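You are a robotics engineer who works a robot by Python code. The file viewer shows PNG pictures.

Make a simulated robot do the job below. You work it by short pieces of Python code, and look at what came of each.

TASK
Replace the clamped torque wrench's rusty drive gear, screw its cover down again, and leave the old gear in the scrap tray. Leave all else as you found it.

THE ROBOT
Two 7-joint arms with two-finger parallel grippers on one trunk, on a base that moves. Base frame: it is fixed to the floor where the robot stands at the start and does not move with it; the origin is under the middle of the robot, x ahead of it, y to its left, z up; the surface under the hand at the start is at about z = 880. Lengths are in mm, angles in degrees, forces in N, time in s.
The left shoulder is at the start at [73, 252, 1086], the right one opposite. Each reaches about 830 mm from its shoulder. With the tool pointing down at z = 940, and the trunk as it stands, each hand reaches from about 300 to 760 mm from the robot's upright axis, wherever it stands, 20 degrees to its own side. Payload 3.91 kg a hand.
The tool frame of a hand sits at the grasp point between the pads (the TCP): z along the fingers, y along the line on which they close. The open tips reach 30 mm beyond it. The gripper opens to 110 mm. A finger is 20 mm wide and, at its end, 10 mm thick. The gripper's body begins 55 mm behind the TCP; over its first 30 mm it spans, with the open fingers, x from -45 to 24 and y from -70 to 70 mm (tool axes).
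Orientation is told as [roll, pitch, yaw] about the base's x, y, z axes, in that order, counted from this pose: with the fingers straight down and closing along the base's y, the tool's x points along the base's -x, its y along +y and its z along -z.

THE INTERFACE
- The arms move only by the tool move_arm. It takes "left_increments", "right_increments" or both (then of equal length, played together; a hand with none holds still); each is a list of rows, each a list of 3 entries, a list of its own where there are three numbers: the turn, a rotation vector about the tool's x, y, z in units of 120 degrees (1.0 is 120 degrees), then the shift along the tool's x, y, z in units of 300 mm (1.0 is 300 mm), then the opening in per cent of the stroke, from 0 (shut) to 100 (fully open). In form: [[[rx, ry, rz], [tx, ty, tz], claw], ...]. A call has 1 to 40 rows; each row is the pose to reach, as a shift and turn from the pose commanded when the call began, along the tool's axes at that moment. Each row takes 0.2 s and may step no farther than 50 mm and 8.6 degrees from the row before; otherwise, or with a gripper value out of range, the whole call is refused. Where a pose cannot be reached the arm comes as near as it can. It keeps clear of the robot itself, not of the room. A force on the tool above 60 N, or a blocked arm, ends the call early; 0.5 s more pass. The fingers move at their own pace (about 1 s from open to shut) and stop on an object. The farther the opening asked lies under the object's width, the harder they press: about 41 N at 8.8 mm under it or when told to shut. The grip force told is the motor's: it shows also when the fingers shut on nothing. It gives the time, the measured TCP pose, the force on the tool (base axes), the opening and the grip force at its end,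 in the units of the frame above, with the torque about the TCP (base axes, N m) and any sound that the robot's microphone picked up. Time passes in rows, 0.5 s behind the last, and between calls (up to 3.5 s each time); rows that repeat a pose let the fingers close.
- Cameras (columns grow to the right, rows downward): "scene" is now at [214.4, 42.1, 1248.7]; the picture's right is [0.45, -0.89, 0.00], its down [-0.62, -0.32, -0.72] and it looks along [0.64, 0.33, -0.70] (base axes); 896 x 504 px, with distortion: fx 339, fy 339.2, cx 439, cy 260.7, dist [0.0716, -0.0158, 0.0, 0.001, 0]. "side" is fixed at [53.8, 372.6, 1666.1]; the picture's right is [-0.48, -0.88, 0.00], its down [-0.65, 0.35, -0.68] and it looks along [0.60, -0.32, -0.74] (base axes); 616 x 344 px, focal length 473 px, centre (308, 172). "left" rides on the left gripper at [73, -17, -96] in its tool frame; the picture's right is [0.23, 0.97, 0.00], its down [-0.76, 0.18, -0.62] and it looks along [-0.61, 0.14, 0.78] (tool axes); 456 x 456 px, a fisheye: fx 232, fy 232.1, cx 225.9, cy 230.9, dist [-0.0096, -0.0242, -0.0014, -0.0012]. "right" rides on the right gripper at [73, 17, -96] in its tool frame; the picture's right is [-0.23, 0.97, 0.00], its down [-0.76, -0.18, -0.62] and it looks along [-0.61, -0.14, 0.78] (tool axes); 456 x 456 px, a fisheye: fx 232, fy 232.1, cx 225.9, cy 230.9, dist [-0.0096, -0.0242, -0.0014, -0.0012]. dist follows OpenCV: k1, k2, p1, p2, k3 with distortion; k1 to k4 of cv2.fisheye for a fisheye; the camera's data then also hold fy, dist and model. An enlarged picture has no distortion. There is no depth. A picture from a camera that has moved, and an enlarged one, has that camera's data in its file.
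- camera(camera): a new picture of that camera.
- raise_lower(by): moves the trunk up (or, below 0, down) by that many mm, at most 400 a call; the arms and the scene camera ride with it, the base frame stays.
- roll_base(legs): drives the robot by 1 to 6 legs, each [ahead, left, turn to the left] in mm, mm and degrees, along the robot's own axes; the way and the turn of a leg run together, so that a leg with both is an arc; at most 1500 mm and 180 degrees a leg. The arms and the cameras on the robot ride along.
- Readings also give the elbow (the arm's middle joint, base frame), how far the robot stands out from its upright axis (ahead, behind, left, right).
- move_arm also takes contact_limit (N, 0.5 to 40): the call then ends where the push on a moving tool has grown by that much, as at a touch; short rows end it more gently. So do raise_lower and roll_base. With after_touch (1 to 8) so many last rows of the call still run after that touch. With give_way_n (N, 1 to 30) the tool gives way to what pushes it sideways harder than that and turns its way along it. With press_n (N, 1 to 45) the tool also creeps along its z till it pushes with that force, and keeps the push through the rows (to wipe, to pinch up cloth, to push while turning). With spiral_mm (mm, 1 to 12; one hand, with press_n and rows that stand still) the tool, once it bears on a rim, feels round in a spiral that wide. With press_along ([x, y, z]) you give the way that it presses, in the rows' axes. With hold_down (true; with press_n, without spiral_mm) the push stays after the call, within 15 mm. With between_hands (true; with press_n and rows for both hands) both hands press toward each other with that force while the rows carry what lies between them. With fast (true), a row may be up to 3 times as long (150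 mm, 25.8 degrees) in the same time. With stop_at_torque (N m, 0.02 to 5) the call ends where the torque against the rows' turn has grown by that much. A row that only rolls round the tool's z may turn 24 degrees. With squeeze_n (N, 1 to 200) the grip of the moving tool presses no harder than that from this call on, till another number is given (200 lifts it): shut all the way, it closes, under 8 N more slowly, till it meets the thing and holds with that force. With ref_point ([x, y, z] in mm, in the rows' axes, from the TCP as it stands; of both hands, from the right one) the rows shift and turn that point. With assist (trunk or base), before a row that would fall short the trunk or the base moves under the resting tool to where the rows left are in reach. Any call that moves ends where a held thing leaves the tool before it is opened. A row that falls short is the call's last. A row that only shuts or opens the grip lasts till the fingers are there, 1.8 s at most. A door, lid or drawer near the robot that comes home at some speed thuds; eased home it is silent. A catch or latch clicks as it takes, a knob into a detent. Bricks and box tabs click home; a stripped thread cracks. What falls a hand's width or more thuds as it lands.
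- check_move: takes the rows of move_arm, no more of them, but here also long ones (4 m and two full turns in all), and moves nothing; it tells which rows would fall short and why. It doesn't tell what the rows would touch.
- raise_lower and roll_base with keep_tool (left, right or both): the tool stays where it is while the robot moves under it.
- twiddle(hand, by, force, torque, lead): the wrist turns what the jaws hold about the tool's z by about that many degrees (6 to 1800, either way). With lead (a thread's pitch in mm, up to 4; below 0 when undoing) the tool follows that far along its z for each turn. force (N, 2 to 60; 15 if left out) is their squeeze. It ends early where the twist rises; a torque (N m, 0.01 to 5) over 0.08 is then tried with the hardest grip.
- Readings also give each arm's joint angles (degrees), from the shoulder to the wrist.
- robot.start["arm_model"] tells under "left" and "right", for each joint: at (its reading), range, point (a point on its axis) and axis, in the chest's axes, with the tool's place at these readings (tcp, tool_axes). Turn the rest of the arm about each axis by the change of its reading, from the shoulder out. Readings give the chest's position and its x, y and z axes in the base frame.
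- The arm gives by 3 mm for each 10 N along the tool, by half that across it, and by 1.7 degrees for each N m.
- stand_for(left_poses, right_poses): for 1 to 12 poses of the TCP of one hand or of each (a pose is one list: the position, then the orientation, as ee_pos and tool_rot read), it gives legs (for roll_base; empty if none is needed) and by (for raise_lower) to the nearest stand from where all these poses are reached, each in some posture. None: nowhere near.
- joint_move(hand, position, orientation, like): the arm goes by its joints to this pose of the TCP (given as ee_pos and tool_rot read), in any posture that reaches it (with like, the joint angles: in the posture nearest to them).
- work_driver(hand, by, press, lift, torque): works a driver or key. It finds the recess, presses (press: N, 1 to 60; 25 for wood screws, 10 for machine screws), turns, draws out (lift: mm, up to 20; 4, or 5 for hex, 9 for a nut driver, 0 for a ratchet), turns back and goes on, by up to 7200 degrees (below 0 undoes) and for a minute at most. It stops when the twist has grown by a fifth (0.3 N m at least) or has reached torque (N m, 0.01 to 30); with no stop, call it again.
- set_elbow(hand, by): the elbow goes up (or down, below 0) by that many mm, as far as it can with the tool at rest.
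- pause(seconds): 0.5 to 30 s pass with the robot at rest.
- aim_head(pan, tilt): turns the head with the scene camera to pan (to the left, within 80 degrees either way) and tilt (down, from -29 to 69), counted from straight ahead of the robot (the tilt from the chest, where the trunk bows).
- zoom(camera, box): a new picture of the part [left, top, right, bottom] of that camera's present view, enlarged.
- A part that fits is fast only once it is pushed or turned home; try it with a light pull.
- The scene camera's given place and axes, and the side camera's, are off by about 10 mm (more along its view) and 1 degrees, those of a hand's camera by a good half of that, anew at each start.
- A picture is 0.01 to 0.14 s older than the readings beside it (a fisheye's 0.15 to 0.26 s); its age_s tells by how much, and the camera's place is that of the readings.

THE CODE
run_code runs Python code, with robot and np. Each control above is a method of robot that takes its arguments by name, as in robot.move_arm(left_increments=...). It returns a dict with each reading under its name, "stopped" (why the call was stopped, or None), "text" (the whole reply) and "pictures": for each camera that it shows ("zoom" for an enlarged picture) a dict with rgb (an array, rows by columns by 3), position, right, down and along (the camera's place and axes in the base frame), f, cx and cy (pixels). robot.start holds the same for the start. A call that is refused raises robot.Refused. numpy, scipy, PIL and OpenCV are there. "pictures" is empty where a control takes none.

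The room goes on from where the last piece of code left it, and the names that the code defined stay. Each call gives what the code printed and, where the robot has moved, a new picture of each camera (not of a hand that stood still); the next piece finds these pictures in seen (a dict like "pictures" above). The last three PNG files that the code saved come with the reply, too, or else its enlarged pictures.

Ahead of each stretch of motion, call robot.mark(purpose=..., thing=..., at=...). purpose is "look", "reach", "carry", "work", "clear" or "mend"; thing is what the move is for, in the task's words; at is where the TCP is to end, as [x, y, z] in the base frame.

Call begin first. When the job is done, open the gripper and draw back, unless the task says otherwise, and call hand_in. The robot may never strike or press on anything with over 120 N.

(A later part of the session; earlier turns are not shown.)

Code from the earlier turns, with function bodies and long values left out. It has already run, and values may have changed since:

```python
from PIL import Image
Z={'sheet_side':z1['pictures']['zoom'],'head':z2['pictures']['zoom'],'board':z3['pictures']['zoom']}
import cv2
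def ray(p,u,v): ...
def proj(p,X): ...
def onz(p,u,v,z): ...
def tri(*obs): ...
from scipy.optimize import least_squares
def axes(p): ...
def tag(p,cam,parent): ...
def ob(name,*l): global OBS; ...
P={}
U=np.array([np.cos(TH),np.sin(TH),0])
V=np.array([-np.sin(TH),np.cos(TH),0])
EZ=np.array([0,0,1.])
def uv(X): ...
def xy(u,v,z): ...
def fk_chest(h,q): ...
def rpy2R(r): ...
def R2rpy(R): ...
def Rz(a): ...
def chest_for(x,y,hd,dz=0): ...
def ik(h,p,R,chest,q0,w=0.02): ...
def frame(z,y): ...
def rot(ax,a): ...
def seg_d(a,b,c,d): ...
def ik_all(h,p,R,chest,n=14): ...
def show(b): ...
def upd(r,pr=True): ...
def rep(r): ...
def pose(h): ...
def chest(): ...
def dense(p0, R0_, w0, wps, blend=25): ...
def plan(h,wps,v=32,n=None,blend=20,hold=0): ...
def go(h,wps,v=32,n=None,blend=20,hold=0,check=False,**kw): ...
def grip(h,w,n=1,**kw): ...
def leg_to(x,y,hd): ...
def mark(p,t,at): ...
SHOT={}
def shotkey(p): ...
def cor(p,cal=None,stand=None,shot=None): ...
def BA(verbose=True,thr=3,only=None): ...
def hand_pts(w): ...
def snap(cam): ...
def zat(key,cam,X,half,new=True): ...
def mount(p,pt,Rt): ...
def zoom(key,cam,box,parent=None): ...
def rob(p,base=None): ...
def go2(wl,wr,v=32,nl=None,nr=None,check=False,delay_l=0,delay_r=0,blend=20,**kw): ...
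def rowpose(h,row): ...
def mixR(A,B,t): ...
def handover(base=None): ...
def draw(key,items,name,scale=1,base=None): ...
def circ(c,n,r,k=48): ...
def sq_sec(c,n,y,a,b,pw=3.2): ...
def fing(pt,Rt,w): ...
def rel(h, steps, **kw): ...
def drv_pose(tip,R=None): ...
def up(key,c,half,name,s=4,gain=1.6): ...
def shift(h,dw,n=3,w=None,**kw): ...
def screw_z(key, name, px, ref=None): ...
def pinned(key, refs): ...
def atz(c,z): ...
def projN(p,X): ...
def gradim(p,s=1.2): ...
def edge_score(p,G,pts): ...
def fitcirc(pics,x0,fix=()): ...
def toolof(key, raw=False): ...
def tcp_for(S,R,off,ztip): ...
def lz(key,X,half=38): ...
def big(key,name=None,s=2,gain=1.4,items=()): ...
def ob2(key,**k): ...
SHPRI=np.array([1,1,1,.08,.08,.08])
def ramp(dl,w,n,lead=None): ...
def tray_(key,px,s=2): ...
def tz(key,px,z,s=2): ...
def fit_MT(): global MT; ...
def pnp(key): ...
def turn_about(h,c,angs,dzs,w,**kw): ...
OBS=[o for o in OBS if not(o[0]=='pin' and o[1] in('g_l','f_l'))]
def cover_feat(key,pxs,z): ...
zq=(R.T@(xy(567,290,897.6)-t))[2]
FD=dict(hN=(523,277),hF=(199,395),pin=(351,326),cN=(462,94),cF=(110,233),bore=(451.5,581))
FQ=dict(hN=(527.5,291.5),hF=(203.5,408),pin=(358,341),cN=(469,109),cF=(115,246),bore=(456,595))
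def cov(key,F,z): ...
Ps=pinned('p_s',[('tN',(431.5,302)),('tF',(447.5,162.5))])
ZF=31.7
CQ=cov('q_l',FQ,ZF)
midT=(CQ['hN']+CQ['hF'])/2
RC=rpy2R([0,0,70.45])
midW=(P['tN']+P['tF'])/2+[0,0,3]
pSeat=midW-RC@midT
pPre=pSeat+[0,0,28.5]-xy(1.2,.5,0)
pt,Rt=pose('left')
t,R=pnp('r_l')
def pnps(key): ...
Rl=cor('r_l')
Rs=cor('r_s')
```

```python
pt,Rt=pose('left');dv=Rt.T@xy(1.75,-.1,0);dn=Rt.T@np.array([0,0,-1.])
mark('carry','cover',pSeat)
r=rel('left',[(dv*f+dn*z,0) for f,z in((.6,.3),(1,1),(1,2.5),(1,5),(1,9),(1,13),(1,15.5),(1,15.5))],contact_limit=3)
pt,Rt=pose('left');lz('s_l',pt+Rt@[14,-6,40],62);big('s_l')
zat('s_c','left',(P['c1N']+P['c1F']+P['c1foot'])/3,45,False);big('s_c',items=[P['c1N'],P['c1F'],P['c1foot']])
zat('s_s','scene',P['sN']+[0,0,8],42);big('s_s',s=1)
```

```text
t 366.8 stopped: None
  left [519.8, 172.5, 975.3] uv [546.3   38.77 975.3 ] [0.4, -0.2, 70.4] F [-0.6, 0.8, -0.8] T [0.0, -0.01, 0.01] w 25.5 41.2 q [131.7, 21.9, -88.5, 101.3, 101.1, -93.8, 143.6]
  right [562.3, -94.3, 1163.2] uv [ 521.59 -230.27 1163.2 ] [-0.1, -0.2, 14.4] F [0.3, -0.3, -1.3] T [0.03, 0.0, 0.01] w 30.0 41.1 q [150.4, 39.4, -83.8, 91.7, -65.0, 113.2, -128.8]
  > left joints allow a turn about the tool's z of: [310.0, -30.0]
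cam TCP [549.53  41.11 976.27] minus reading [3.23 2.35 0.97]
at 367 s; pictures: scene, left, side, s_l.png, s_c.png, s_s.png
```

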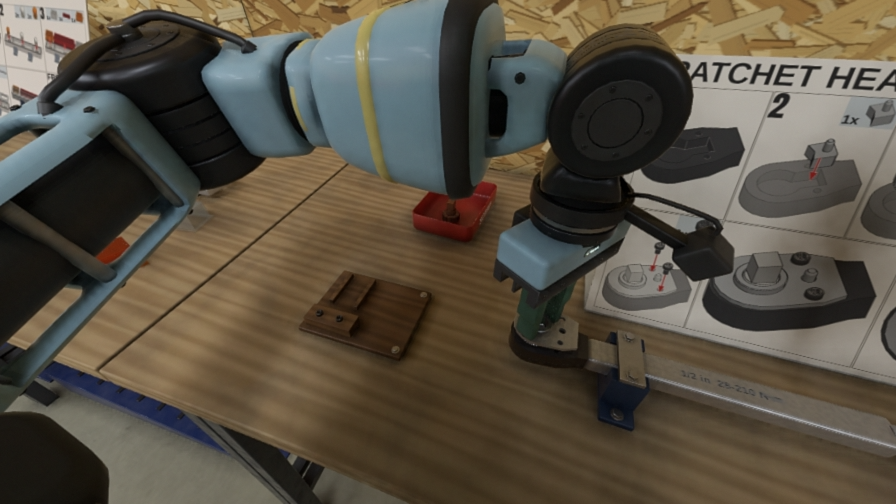

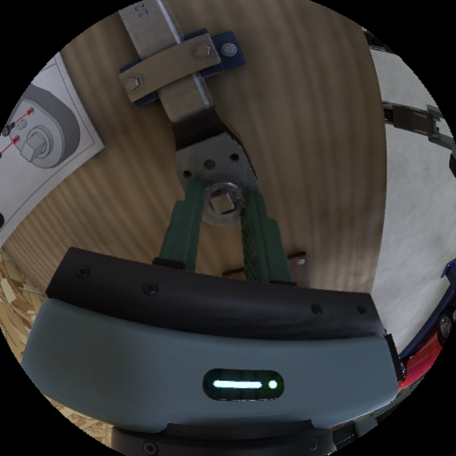

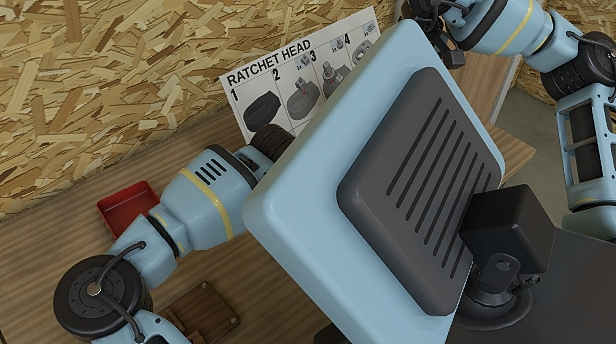

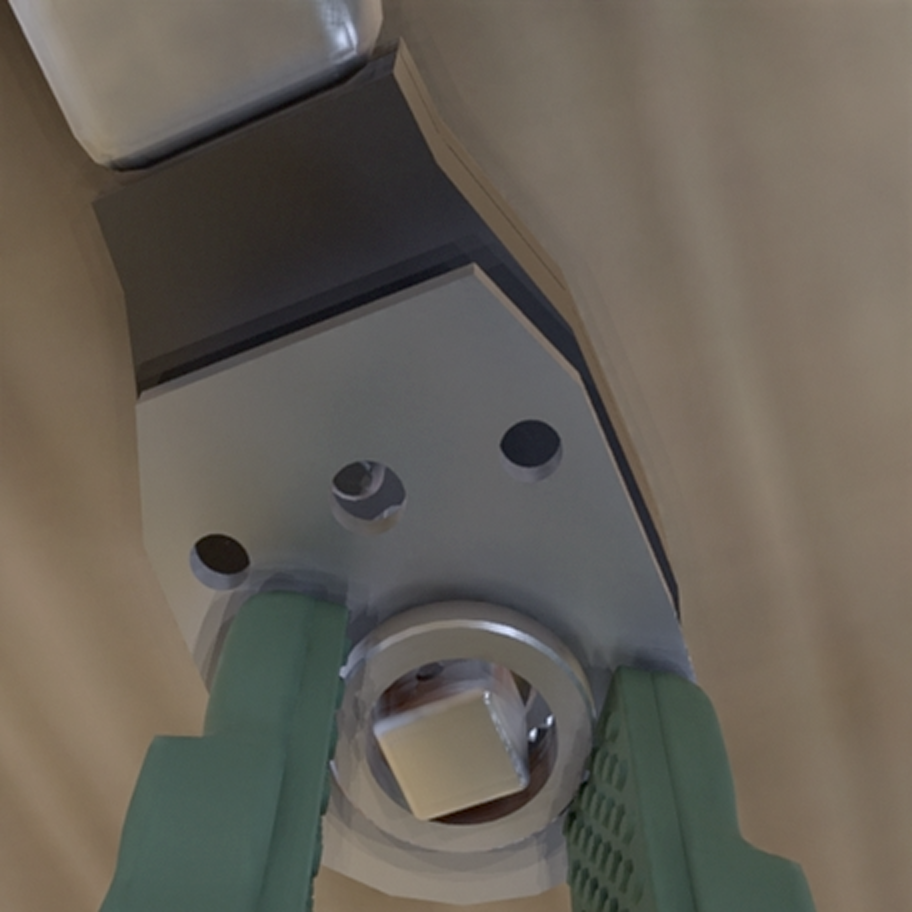

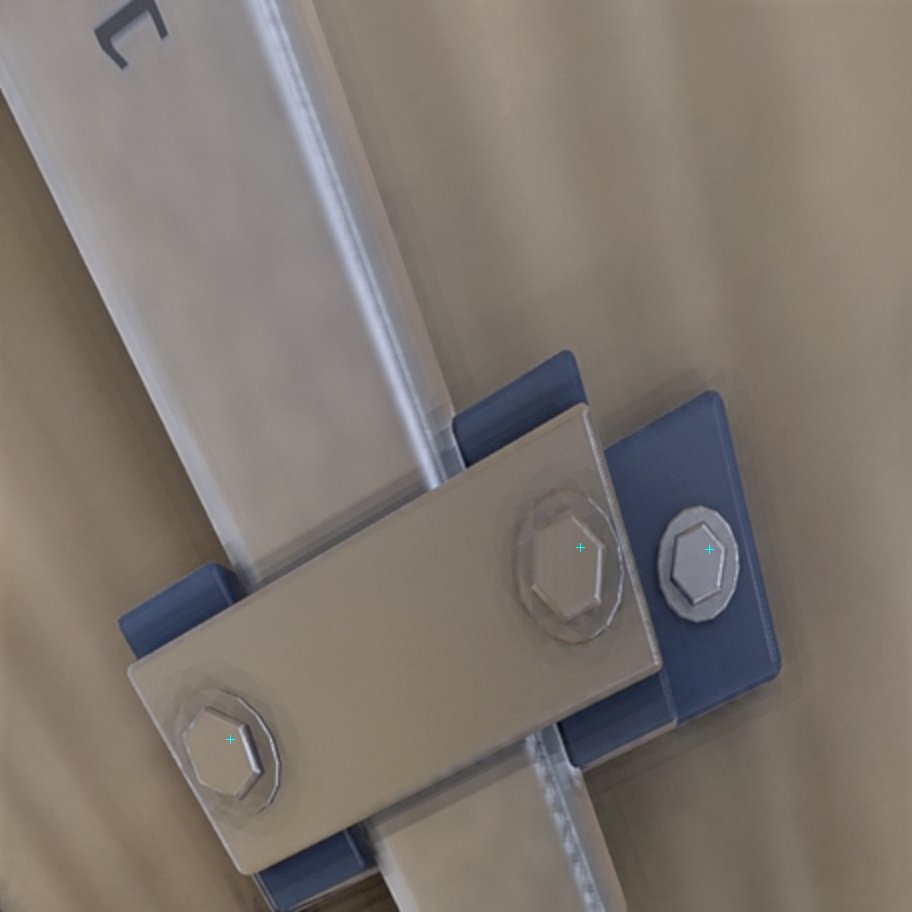

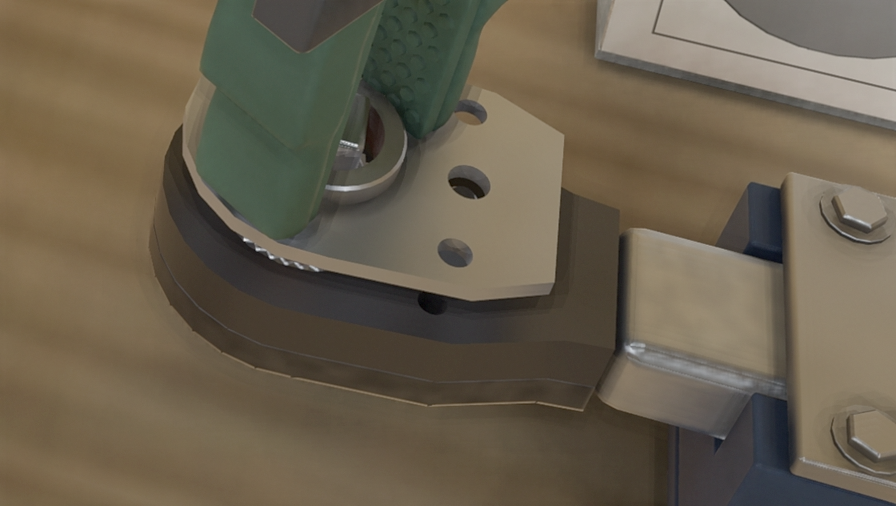

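```python
ob2('s_c',c1N=(566,563),c1F=(217,752),c1foot=(697,564));t,R=pnp('s_l')
ob('c1F',('s_s',859.5,206,1.5));ob('c1N',('s_s',875,433,1.5));ob('shBL',('s_s',596,51,2));ob('shBL',('r_s',596,51,2))
SHOT[shotkey(Z['s_s'])]=SHOT[shotkey(Z['r_s'])] if shotkey(Z['s_s'])==shotkey(Z['r_s']) else np.zeros(6)
Rs=pinned('s_s',[('tN',(433,302))]);Rl=cor('s_l')
for n,a,b in[('hN',(531,450.5),(455.5,252.5)),('pin',(368.5,497),(469,183)),('cN',(475,275),(554,282)),('cF',(136,403),(564,134))]:
    X,e=tri((Rl,a[0]/2-.25,a[1]/2-.25),(Rs,*b));print(n,uv(X),e,'by tool',uv(t+R@tz('s_l',a,ZF)))
print('hF',uv(t+R@tz('s_l',(220,561),ZF)),'bore',uv(t+R@tz('s_l',(464,740),ZF-5.5)))
print('pin top',uv(onz(Rl,353/2-.25,479/2-.25,939.5)),'sq',uv(onz(Rl,452/2-.25,755/2-.25,953.3)))
```

```text
pnp [ 1.6  -1.12 -0.5   0.04  0.03  0.01] res [-0.2  0.1  0.6  0.4  0.1 -0.9]
camTCP [547.52  40.53 975.91] reading [546.3   38.77 975.3 ] [ 0.37 -0.12 70.38]
hN [531.58  16.25 946.15] [0.05 0.05] by tool [531.73  16.95 944.15]
pin [547.    15.18 945.94] [0.05 0.05] by tool [547.36  15.82 944.08]
cN [531.05   0.46 946.05] [0.02 0.02] by tool [531.23   0.98 944.07]
cF [562.86   0.14 946.09] [0.21 0.21] by tool [563.43   0.51 943.93]
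hF [563.2   16.71 944.02] bore [547.14  40.4  949.71]
pin top [549.01  15.34 939.5 ] sq [548.06  39.51 953.3 ]
at 367 s; pictures: none, as the robot has not moved
```

```python
pt,Rt=pose('left');dv=Rt.T@xy(1.4,-.2,0);dn=Rt.T@np.array([0,0,-1.])
mark('carry','cover',pSeat)
r=rel('left',[(dv*f+dn*z,0) for f,z in((.7,0),(1,.3),(1,1.2),(1,2.5),(1,4.5),(1,7),(1,9.5),(1,11.5),(1,13.5),(1,15))],contact_limit=4)
pt,Rt=pose('left');lz('t_l',pt+Rt@[14,-6,34],55);big('t_l',gain=1.7)
zat('t_c','left',(P['c1N']+P['c1F']+P['c1foot'])/3+V*6,42,False);big('t_c',items=[P['c1N'],P['c1F'],P['c1foot']])
zat('t_s','scene',P['sN']+[0,0,8],42);big('t_s',s=1)
```

```text
t 369.4 stopped: stopped in row 10 (left hand): the force on the tool changed by as much as was asked; the commanded pose now lies on the row's line, as far along as the tool got
  left [522.6, 174.8, 963.5] uv [549.58  40.3  963.5 ] [0.4, -0.1, 70.5] F [-2.6, -0.1, 0.7] T [-0.08, 0.05, -0.01] w 25.5 40.8 q [130.4, 22.1, -89.1, 101.4, 99.7, -92.8, 143.2]
  right [562.0, -94.5, 1163.3] uv [ 521.25 -230.39 1163.3 ] [-0.1, -0.2, 14.4] F [-0.8, 0.7, -1.0] T [-0.04, 0.0, 0.0] w 30.0 40.8 q [150.4, 39.4, -83.8, 91.7, -65.0, 113.2, -128.8]
  > left joints allow a turn about the tool's z of: [310.0, -30.0]
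  > stopped in row 10 (left hand): the force on the tool changed by as much as was asked; the commanded pose now lies on the row's line, as far along as the tool got
cam TCP [549.74  41.73 963.49] minus reading [ 0.16  1.43 -0.01]
at 369 s; pictures: scene, left, side, t_l.png, t_c.png, t_s.png
```

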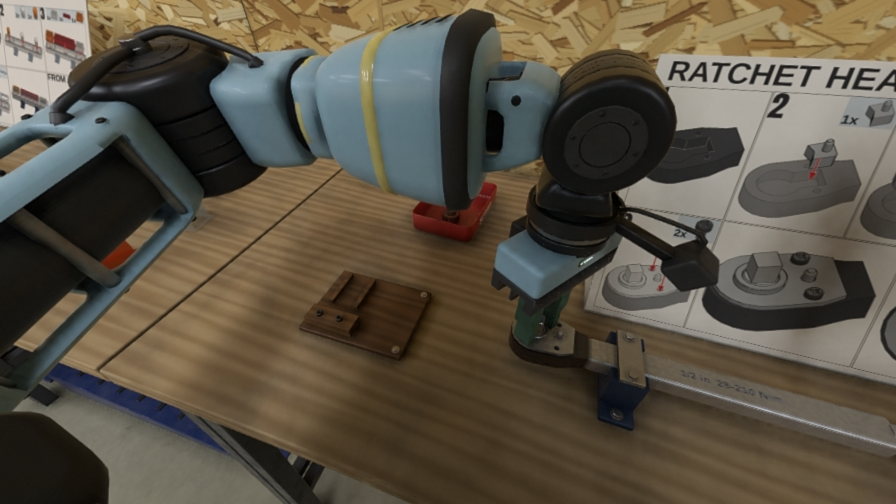

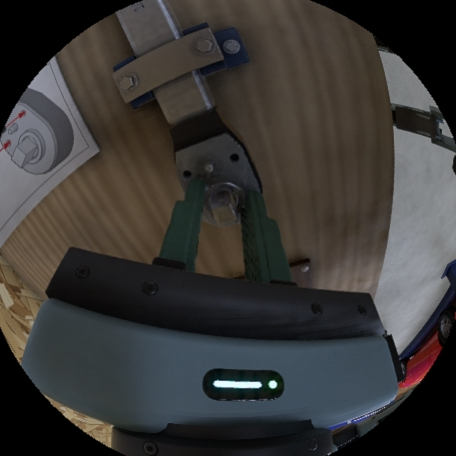

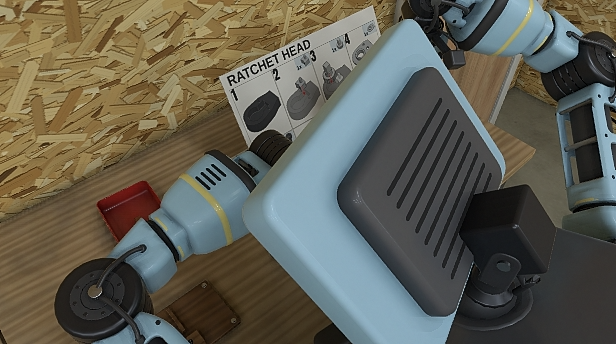

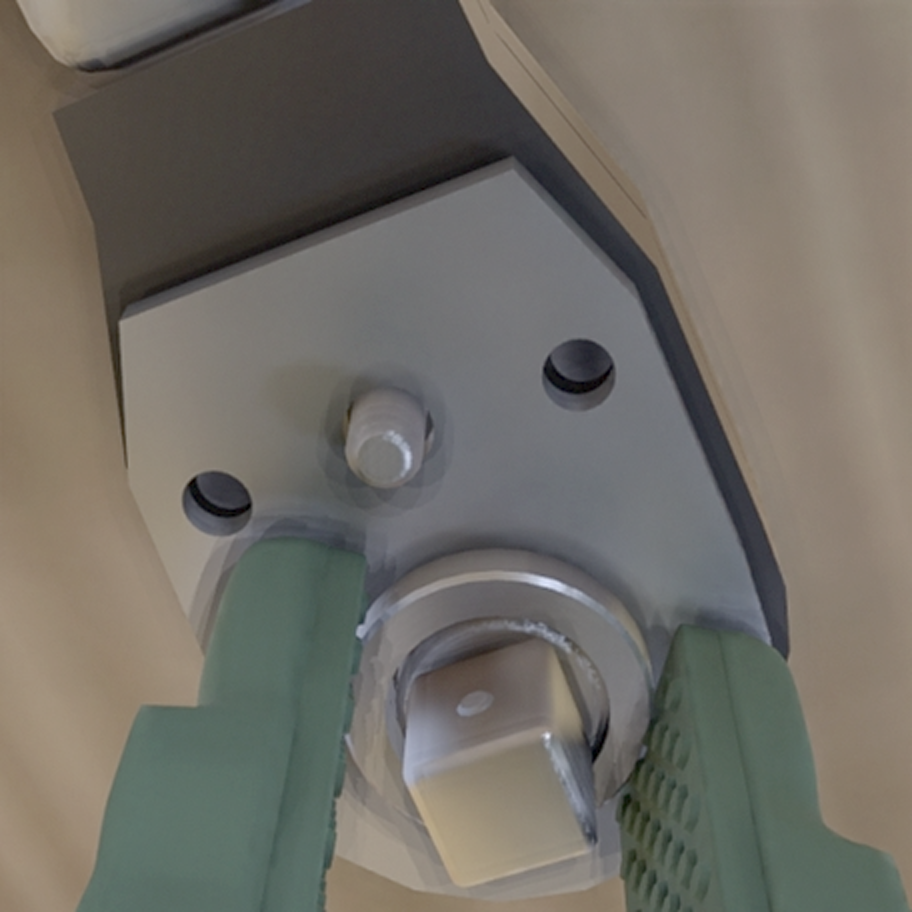

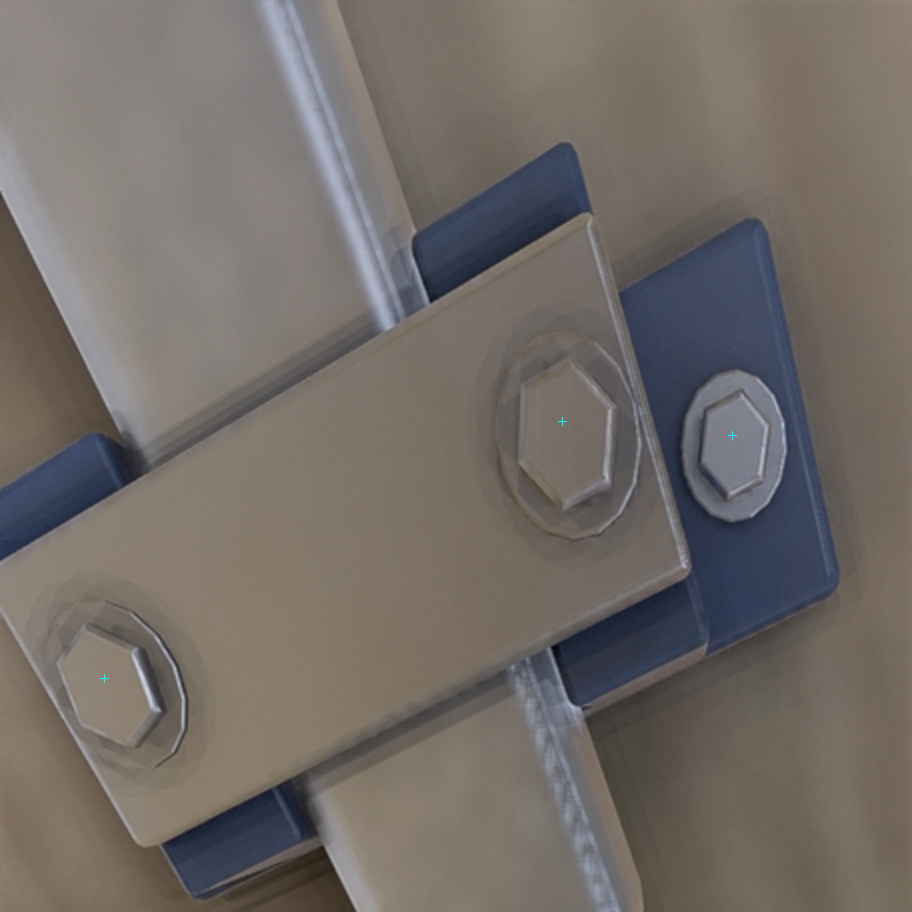

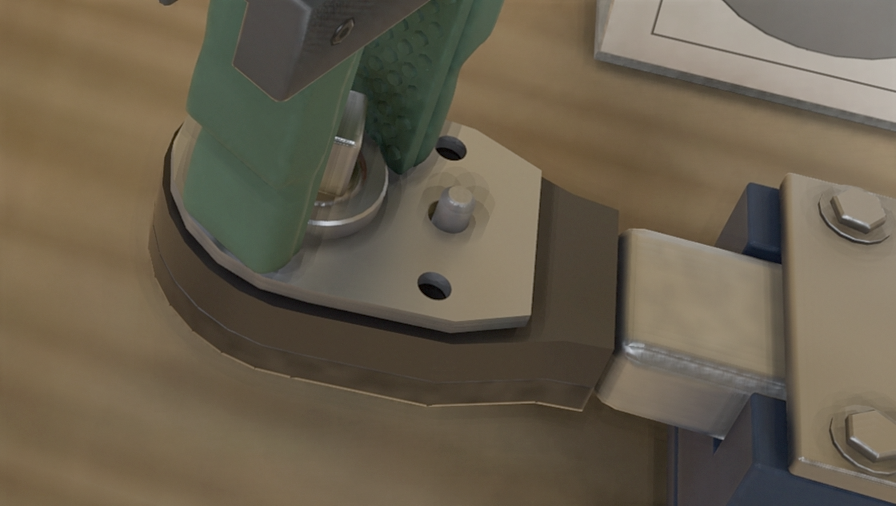

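```python
import inspect
big('t_l')
Image.fromarray(Z['t_s']['rgb']).save('ts.png')
Image.fromarray(Z['G_s']['rgb']).save('gs.png')
```

```text
at 369 s; pictures: t_l.png, ts.png, gs.png
```

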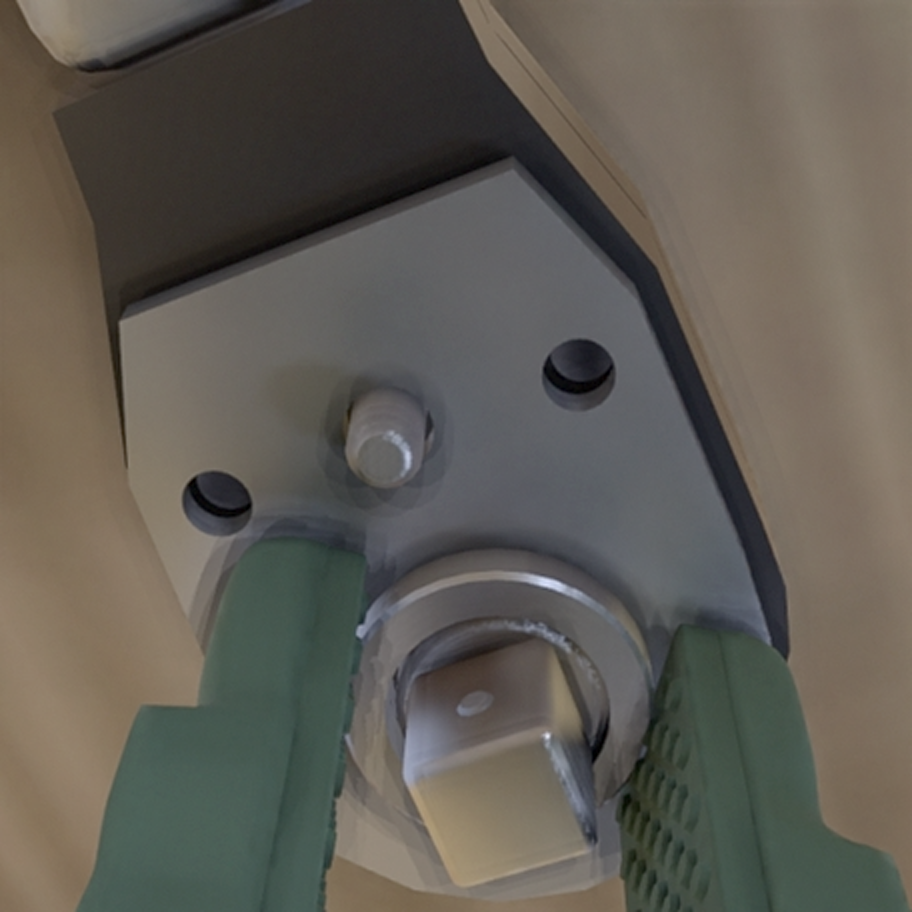

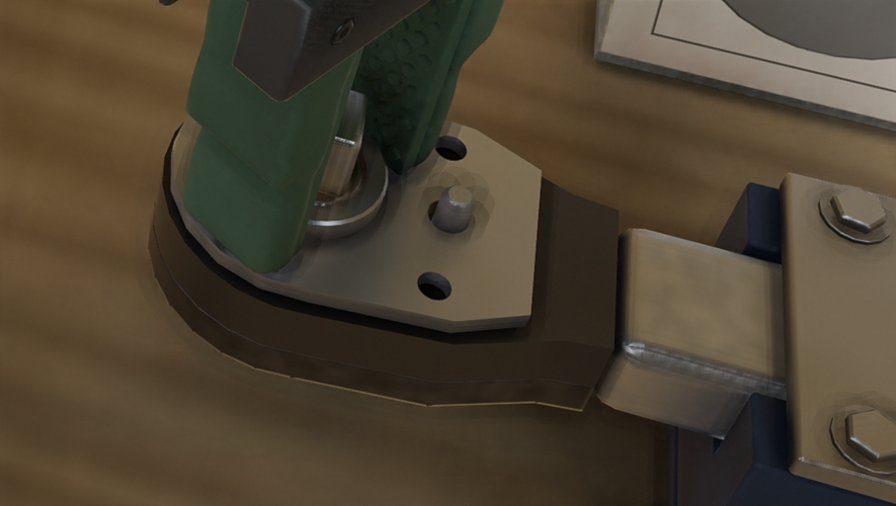

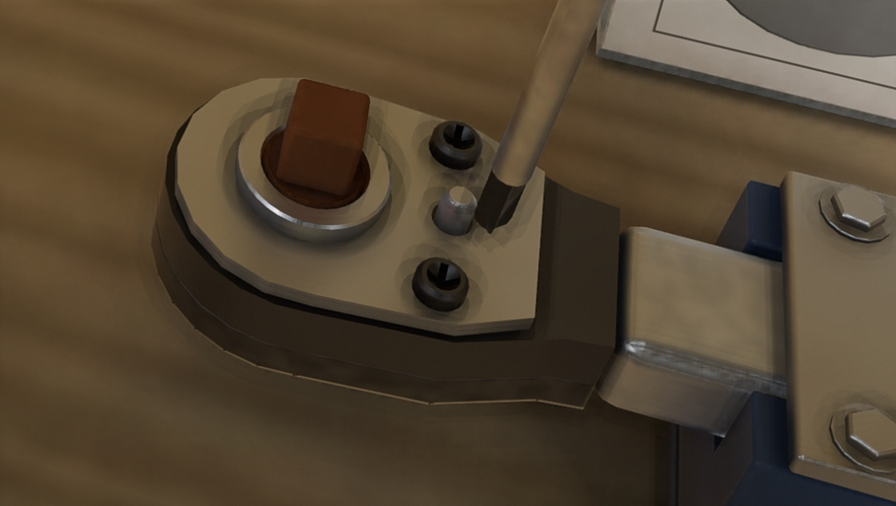

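```python
print([k for k in Z.keys()])
ob2('t_c',c1N=(566,432),c1F=(105,685),c1foot=(733,444,2))
ob2('t_l',pin=(384,462))
t,R=pnp('t_l')
p=cor('t_l')
for n,px in dict(hN=(579,374),hF=(217,503),cN=(514,169),cF=(120,323)).items():
    print(n,uv(onz(p,px[0]/2-.25,px[1]/2-.25,932.4)))
big('t_l',items=[circ(P['tN']+[0,0,3],EZ,2.75),circ(P['tF']+[0,0,3],EZ,2.75),circ(P['tN'],EZ,2.25),circ(P['tF'],EZ,2.25),P['pin']])
big('t_c',items=[P['c1N'],P['c1F'],P['c1foot']])
```

```text
['sheet_side', 'head', 'board', 'sheet1', 'sheet2', 'drv', 'sh3', 'sh4', 'tray', 'head_side', 'head_r', 'board_l', 'l_top', 'r_top', 's_low', 'l_clamp', 'r_clamp2', 's_clamp2', 'r_board', 'l_right', 's_left', '0scene', '0right', '0left', '0side', 's_rhand', 'side_lhand', 's_lhand', 'A_head', 'A_board', 'A_drv', 'A_rhead', 'A_lboard', 'A_lhead', 'B_drv', 'B_tip', 'B_hand', 'B_flap', 'C_hand', 'C_tip', 'C_flap', 'C_fing', 'D_hand', 'D_tip', 'E_s', 'E_r', 'E_sd', 'E_shead', 'E_rhead', 'E_l', 'F_r', 'F_s', 'G_s', 'G_r', 'G_l', 'G_lb', 'G_lg', 'G_sb', 'H_s', 'H_r', 'H_l', 'I_s', 'I_l', 'J_s', 'J_l', 'K_s', 'K_r', 'L_s', 'L_r', 'M_s', 'M_r', 'M_h', 'N_s', 'O_l', 'O_c', 'O_b', 'P_l', 'Q_l', 'R_l', 'S_l', 'S_w', 'S_s', 'T_l', 'U_l', 'U_c', 'U_s', 'V_l', 'W_l', 'X_l', 'Y_l', 'Z_l', 'Z_w', 'Z2_l', 'Z2_w', 'Z3_l', 'a_l', 'a_c', 'a_s', 'b_l', 'b_c', 'c_l', 'd_s', 'd_l', 'e_s', 'e_l', 'e_g', 'e_w', 'f_l', 'f_c', 'f_s', 'g_l', 'g_c', 'h_s', 'h_l', 'i_s', 'i_l', 'j_l', 'j_w', 'j_s', 'k_l', 'k_w', 'l_l', 'l_c', 'l_s', 'm_l', 'm_c', 'm_s', 'n_l', 'n_c', 'n_s', 'n_s2', 'o_l', 'o_s', 'p_l', 'p_w', 'p_s', 'q_l', 'q_w', 'r_l', 'r_c', 'r_s', 's_l', 's_c', 's_s', 't_l', 't_c', 't_s']
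pnp [-0.04 -1.08  0.25  0.02  0.05 -0.07] res [-1.2 -0.1 -0.6  0.9 -0.   0.1  1.6 -0.9]
camTCP [549.42  41.08 962.59] reading [549.58  40.3  963.5 ] [ 0.36  0.07 70.36]
hN [533.43  16.83 932.4 ]
hF [564.51  16.54 932.4 ]
cN [532.89   0.98 932.4 ]
cF [564.8    0.81 932.4 ]
at 369 s; pictures: t_l.png, t_c.png
```

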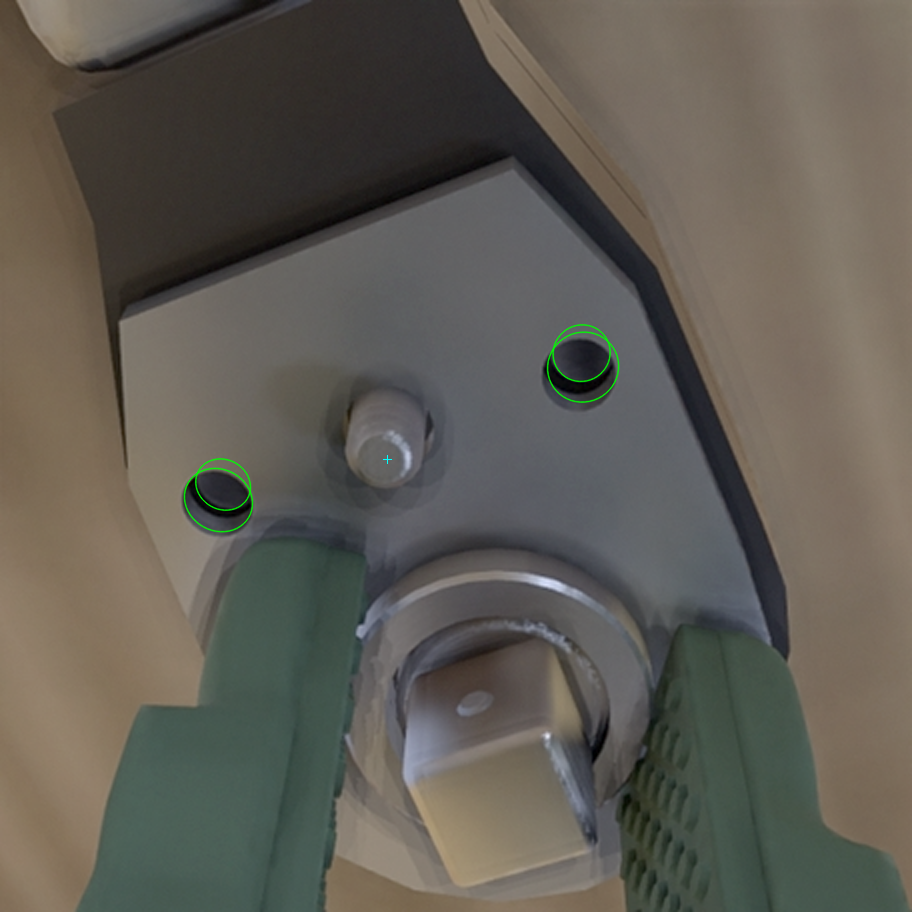

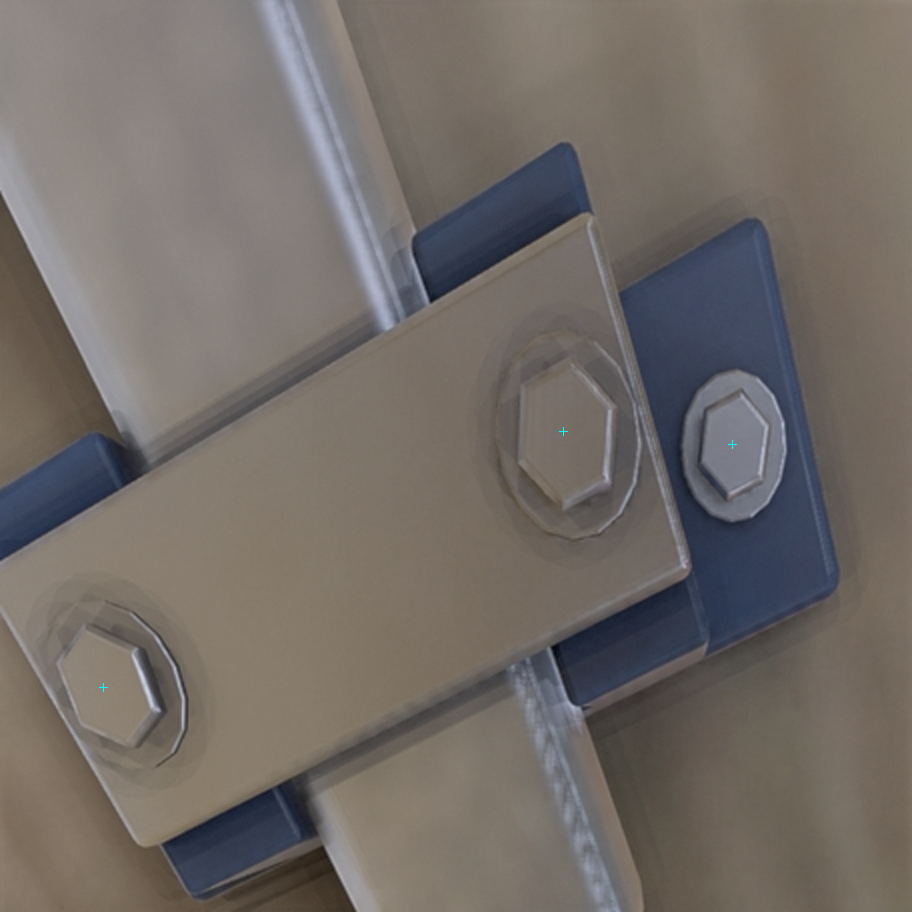

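```python
ims=[]
for k in ['a_l','b_l','c_l','d_l','e_l','f_l','g_l','t_l']:
    im=np.clip(255*(Z[k]['rgb']/255.)**(1/1.4),0,255).astype(np.uint8).copy();cv2.putText(im,k,(10,30),0,1,(255,255,0),2);ims.append(im)
Image.fromarray(np.vstack([np.hstack(ims[:4]),np.hstack(ims[4:])])).save('m.png')
```

```text
at 369 s; pictures: m.png
```

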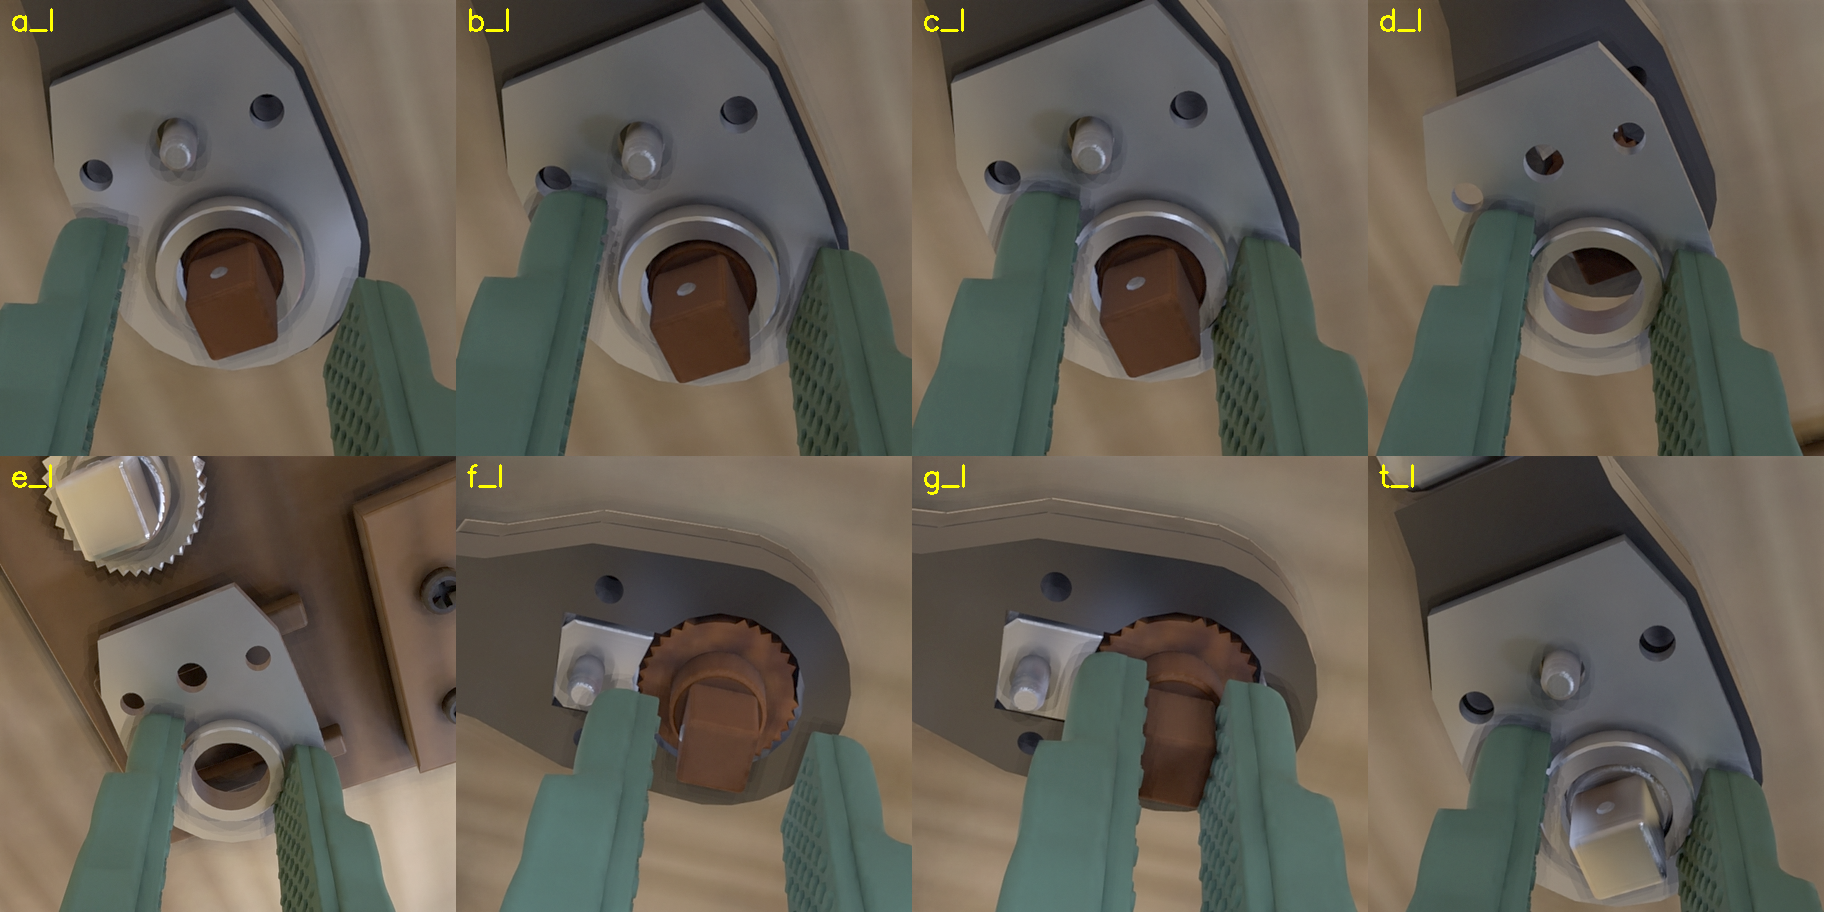

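```python
def crop(k,c,h=50,s=8,gain=1.8):
    im=Z[k]['rgb'];x0=int(c[0]-h);y0=int(c[1]-h);cr=im[max(0,y0):y0+2*h,max(0,x0):x0+2*h]
    cr=np.clip(255*(cr/255.)**(1/gain),0,255).astype(np.uint8)
    return cv2.resize(cr,(2*h*s,2*h*s),interpolation=cv2.INTER_CUBIC)
print(Z['a_s']['f'],Z['t_s']['f'],Z['G_s']['f'],Z['a_s']['position'],Z['t_s']['position'])
a=np.clip(255*(Z['a_s']['rgb']/255.)**(1/1.6),0,255).astype(np.uint8);b=np.clip(255*(Z['t_s']['rgb']/255.)**(1/1.6),0,255).astype(np.uint8)
Image.fromarray(cv2.resize(np.vstack([a[100:430,130:700],b[100:430,130:700]]),None,fx=2.5,fy=2.5,interpolation=cv2.INTER_CUBIC)).save('m.png')
p=cor('t_s');X=xy(532.9,1,932.4)
for d in (U,V,EZ): print(proj(p,X+d)-proj(p,X))
p=cor('t_l')
for d in (U,V,EZ): print(2*(proj(p,X+d)-proj(p,X)))
```

```text
2050.7 2050.7 2052.7 [ 268.   132.6 1246.6] [ 268.2  132.5 1244.9]
[ 0.33 -4.84]
[-6.1  -1.65]
[ 1.49 -3.28]
[-12.97   5.16]
[ 4.83 13.68]
[0.09 3.92]
at 369 s; pictures: m.png
```

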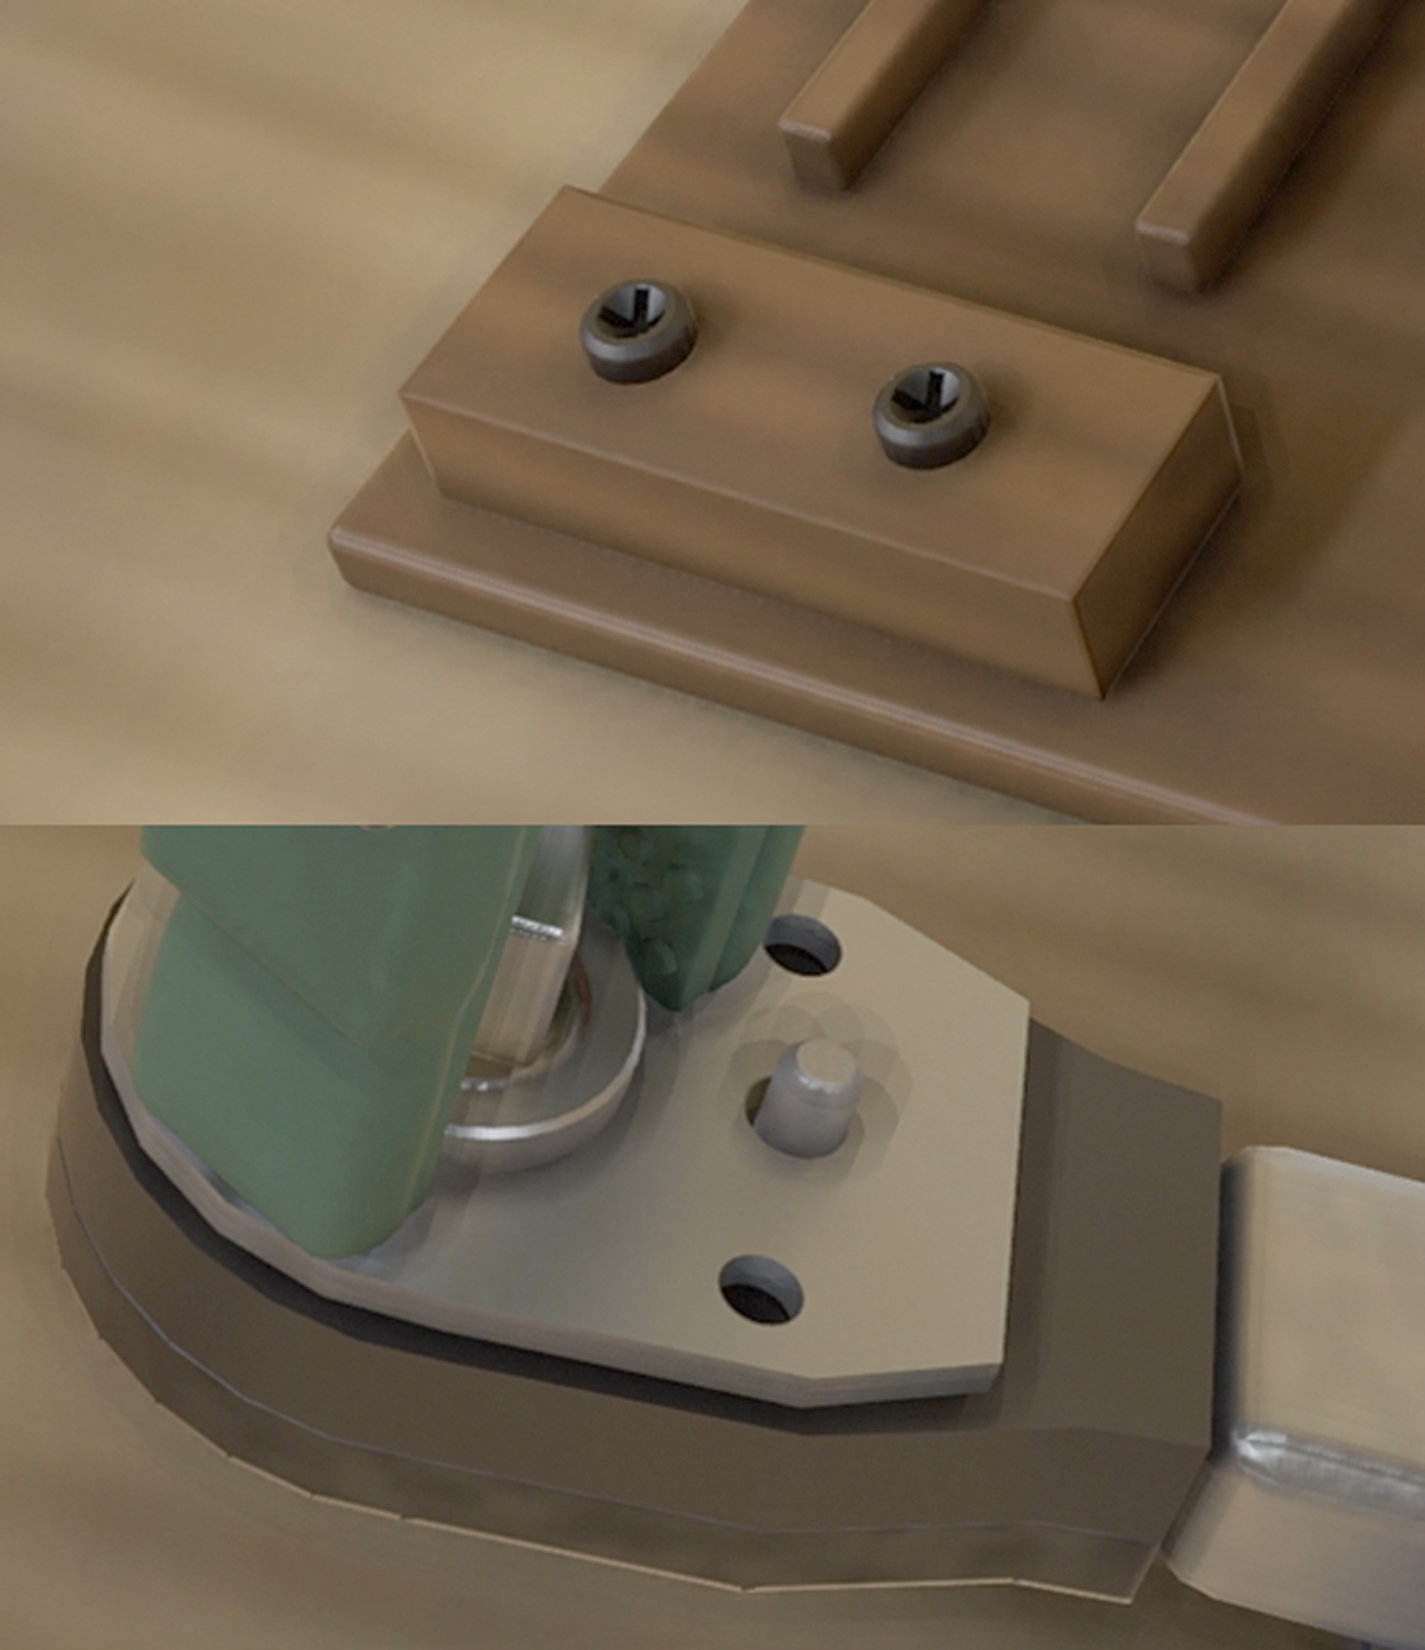

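```python
def match(k0,k1,c,h=14,sr=7):
    g=lambda k:cv2.resize(cv2.cvtColor(Z[k]['rgb'],cv2.COLOR_RGB2GRAY),None,fx=4,fy=4,interpolation=cv2.INTER_CUBIC).astype(np.float32)
    A,B=g(k0),g(k1);x,y=int(c[0]*4),int(c[1]*4);H=h*4;S=sr*4
    r=cv2.matchTemplate(B[y-H-S:y+H+S,x-H-S:x+H+S],A[y-H:y+H,x-H:x+H],cv2.TM_CCOEFF_NORMED);_,m,_,l=cv2.minMaxLoc(r)
    return (np.array(l)-S)/4,round(m,3)
for n,c in dict(bodyR=(620,212),bodyLow=(585,405),bodyLow2=(430,402),bodyLeft=(165,290),clamp=(792,174),cN=(535,320),cF=(544,171),pin=(460,196),covL=(220,262),covM=(458,332)).items():
    print(n,match('G_s','t_s',c))
a=np.clip(255*(Z['G_s']['rgb']/255.)**(1/1.6),0,255).astype(np.uint8);b=np.clip(255*(Z['t_s']['rgb']/255.)**(1/1.6),0,255).astype(np.uint8)
Image.fromarray(cv2.resize(np.vstack([a[100:430,130:700],b[101:431,128:698]]),None,fx=2.5,fy=2.5,interpolation=cv2.INTER_CUBIC)).save('m.png')
```

```text
bodyR (array([-1.25,  2.  ]), 0.985)
bodyLow (array([-1.25,  2.25]), 0.983)
bodyLow2 (array([-2.  ,  2.25]), 0.981)
bodyLeft (array([-3.  ,  2.25]), 0.995)
clamp (array([-0.75,  1.75]), 0.993)
cN (array([-4.  , -2.75]), 0.998)
cF (array([-3.5 , -0.75]), 0.831)
pin (array([-0.5 , -0.25]), 0.746)
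covL (array([1.75, 3.  ]), 0.816)
covM (array([-5.  , -3.25]), 0.878)
at 369 s; pictures: m.png
```

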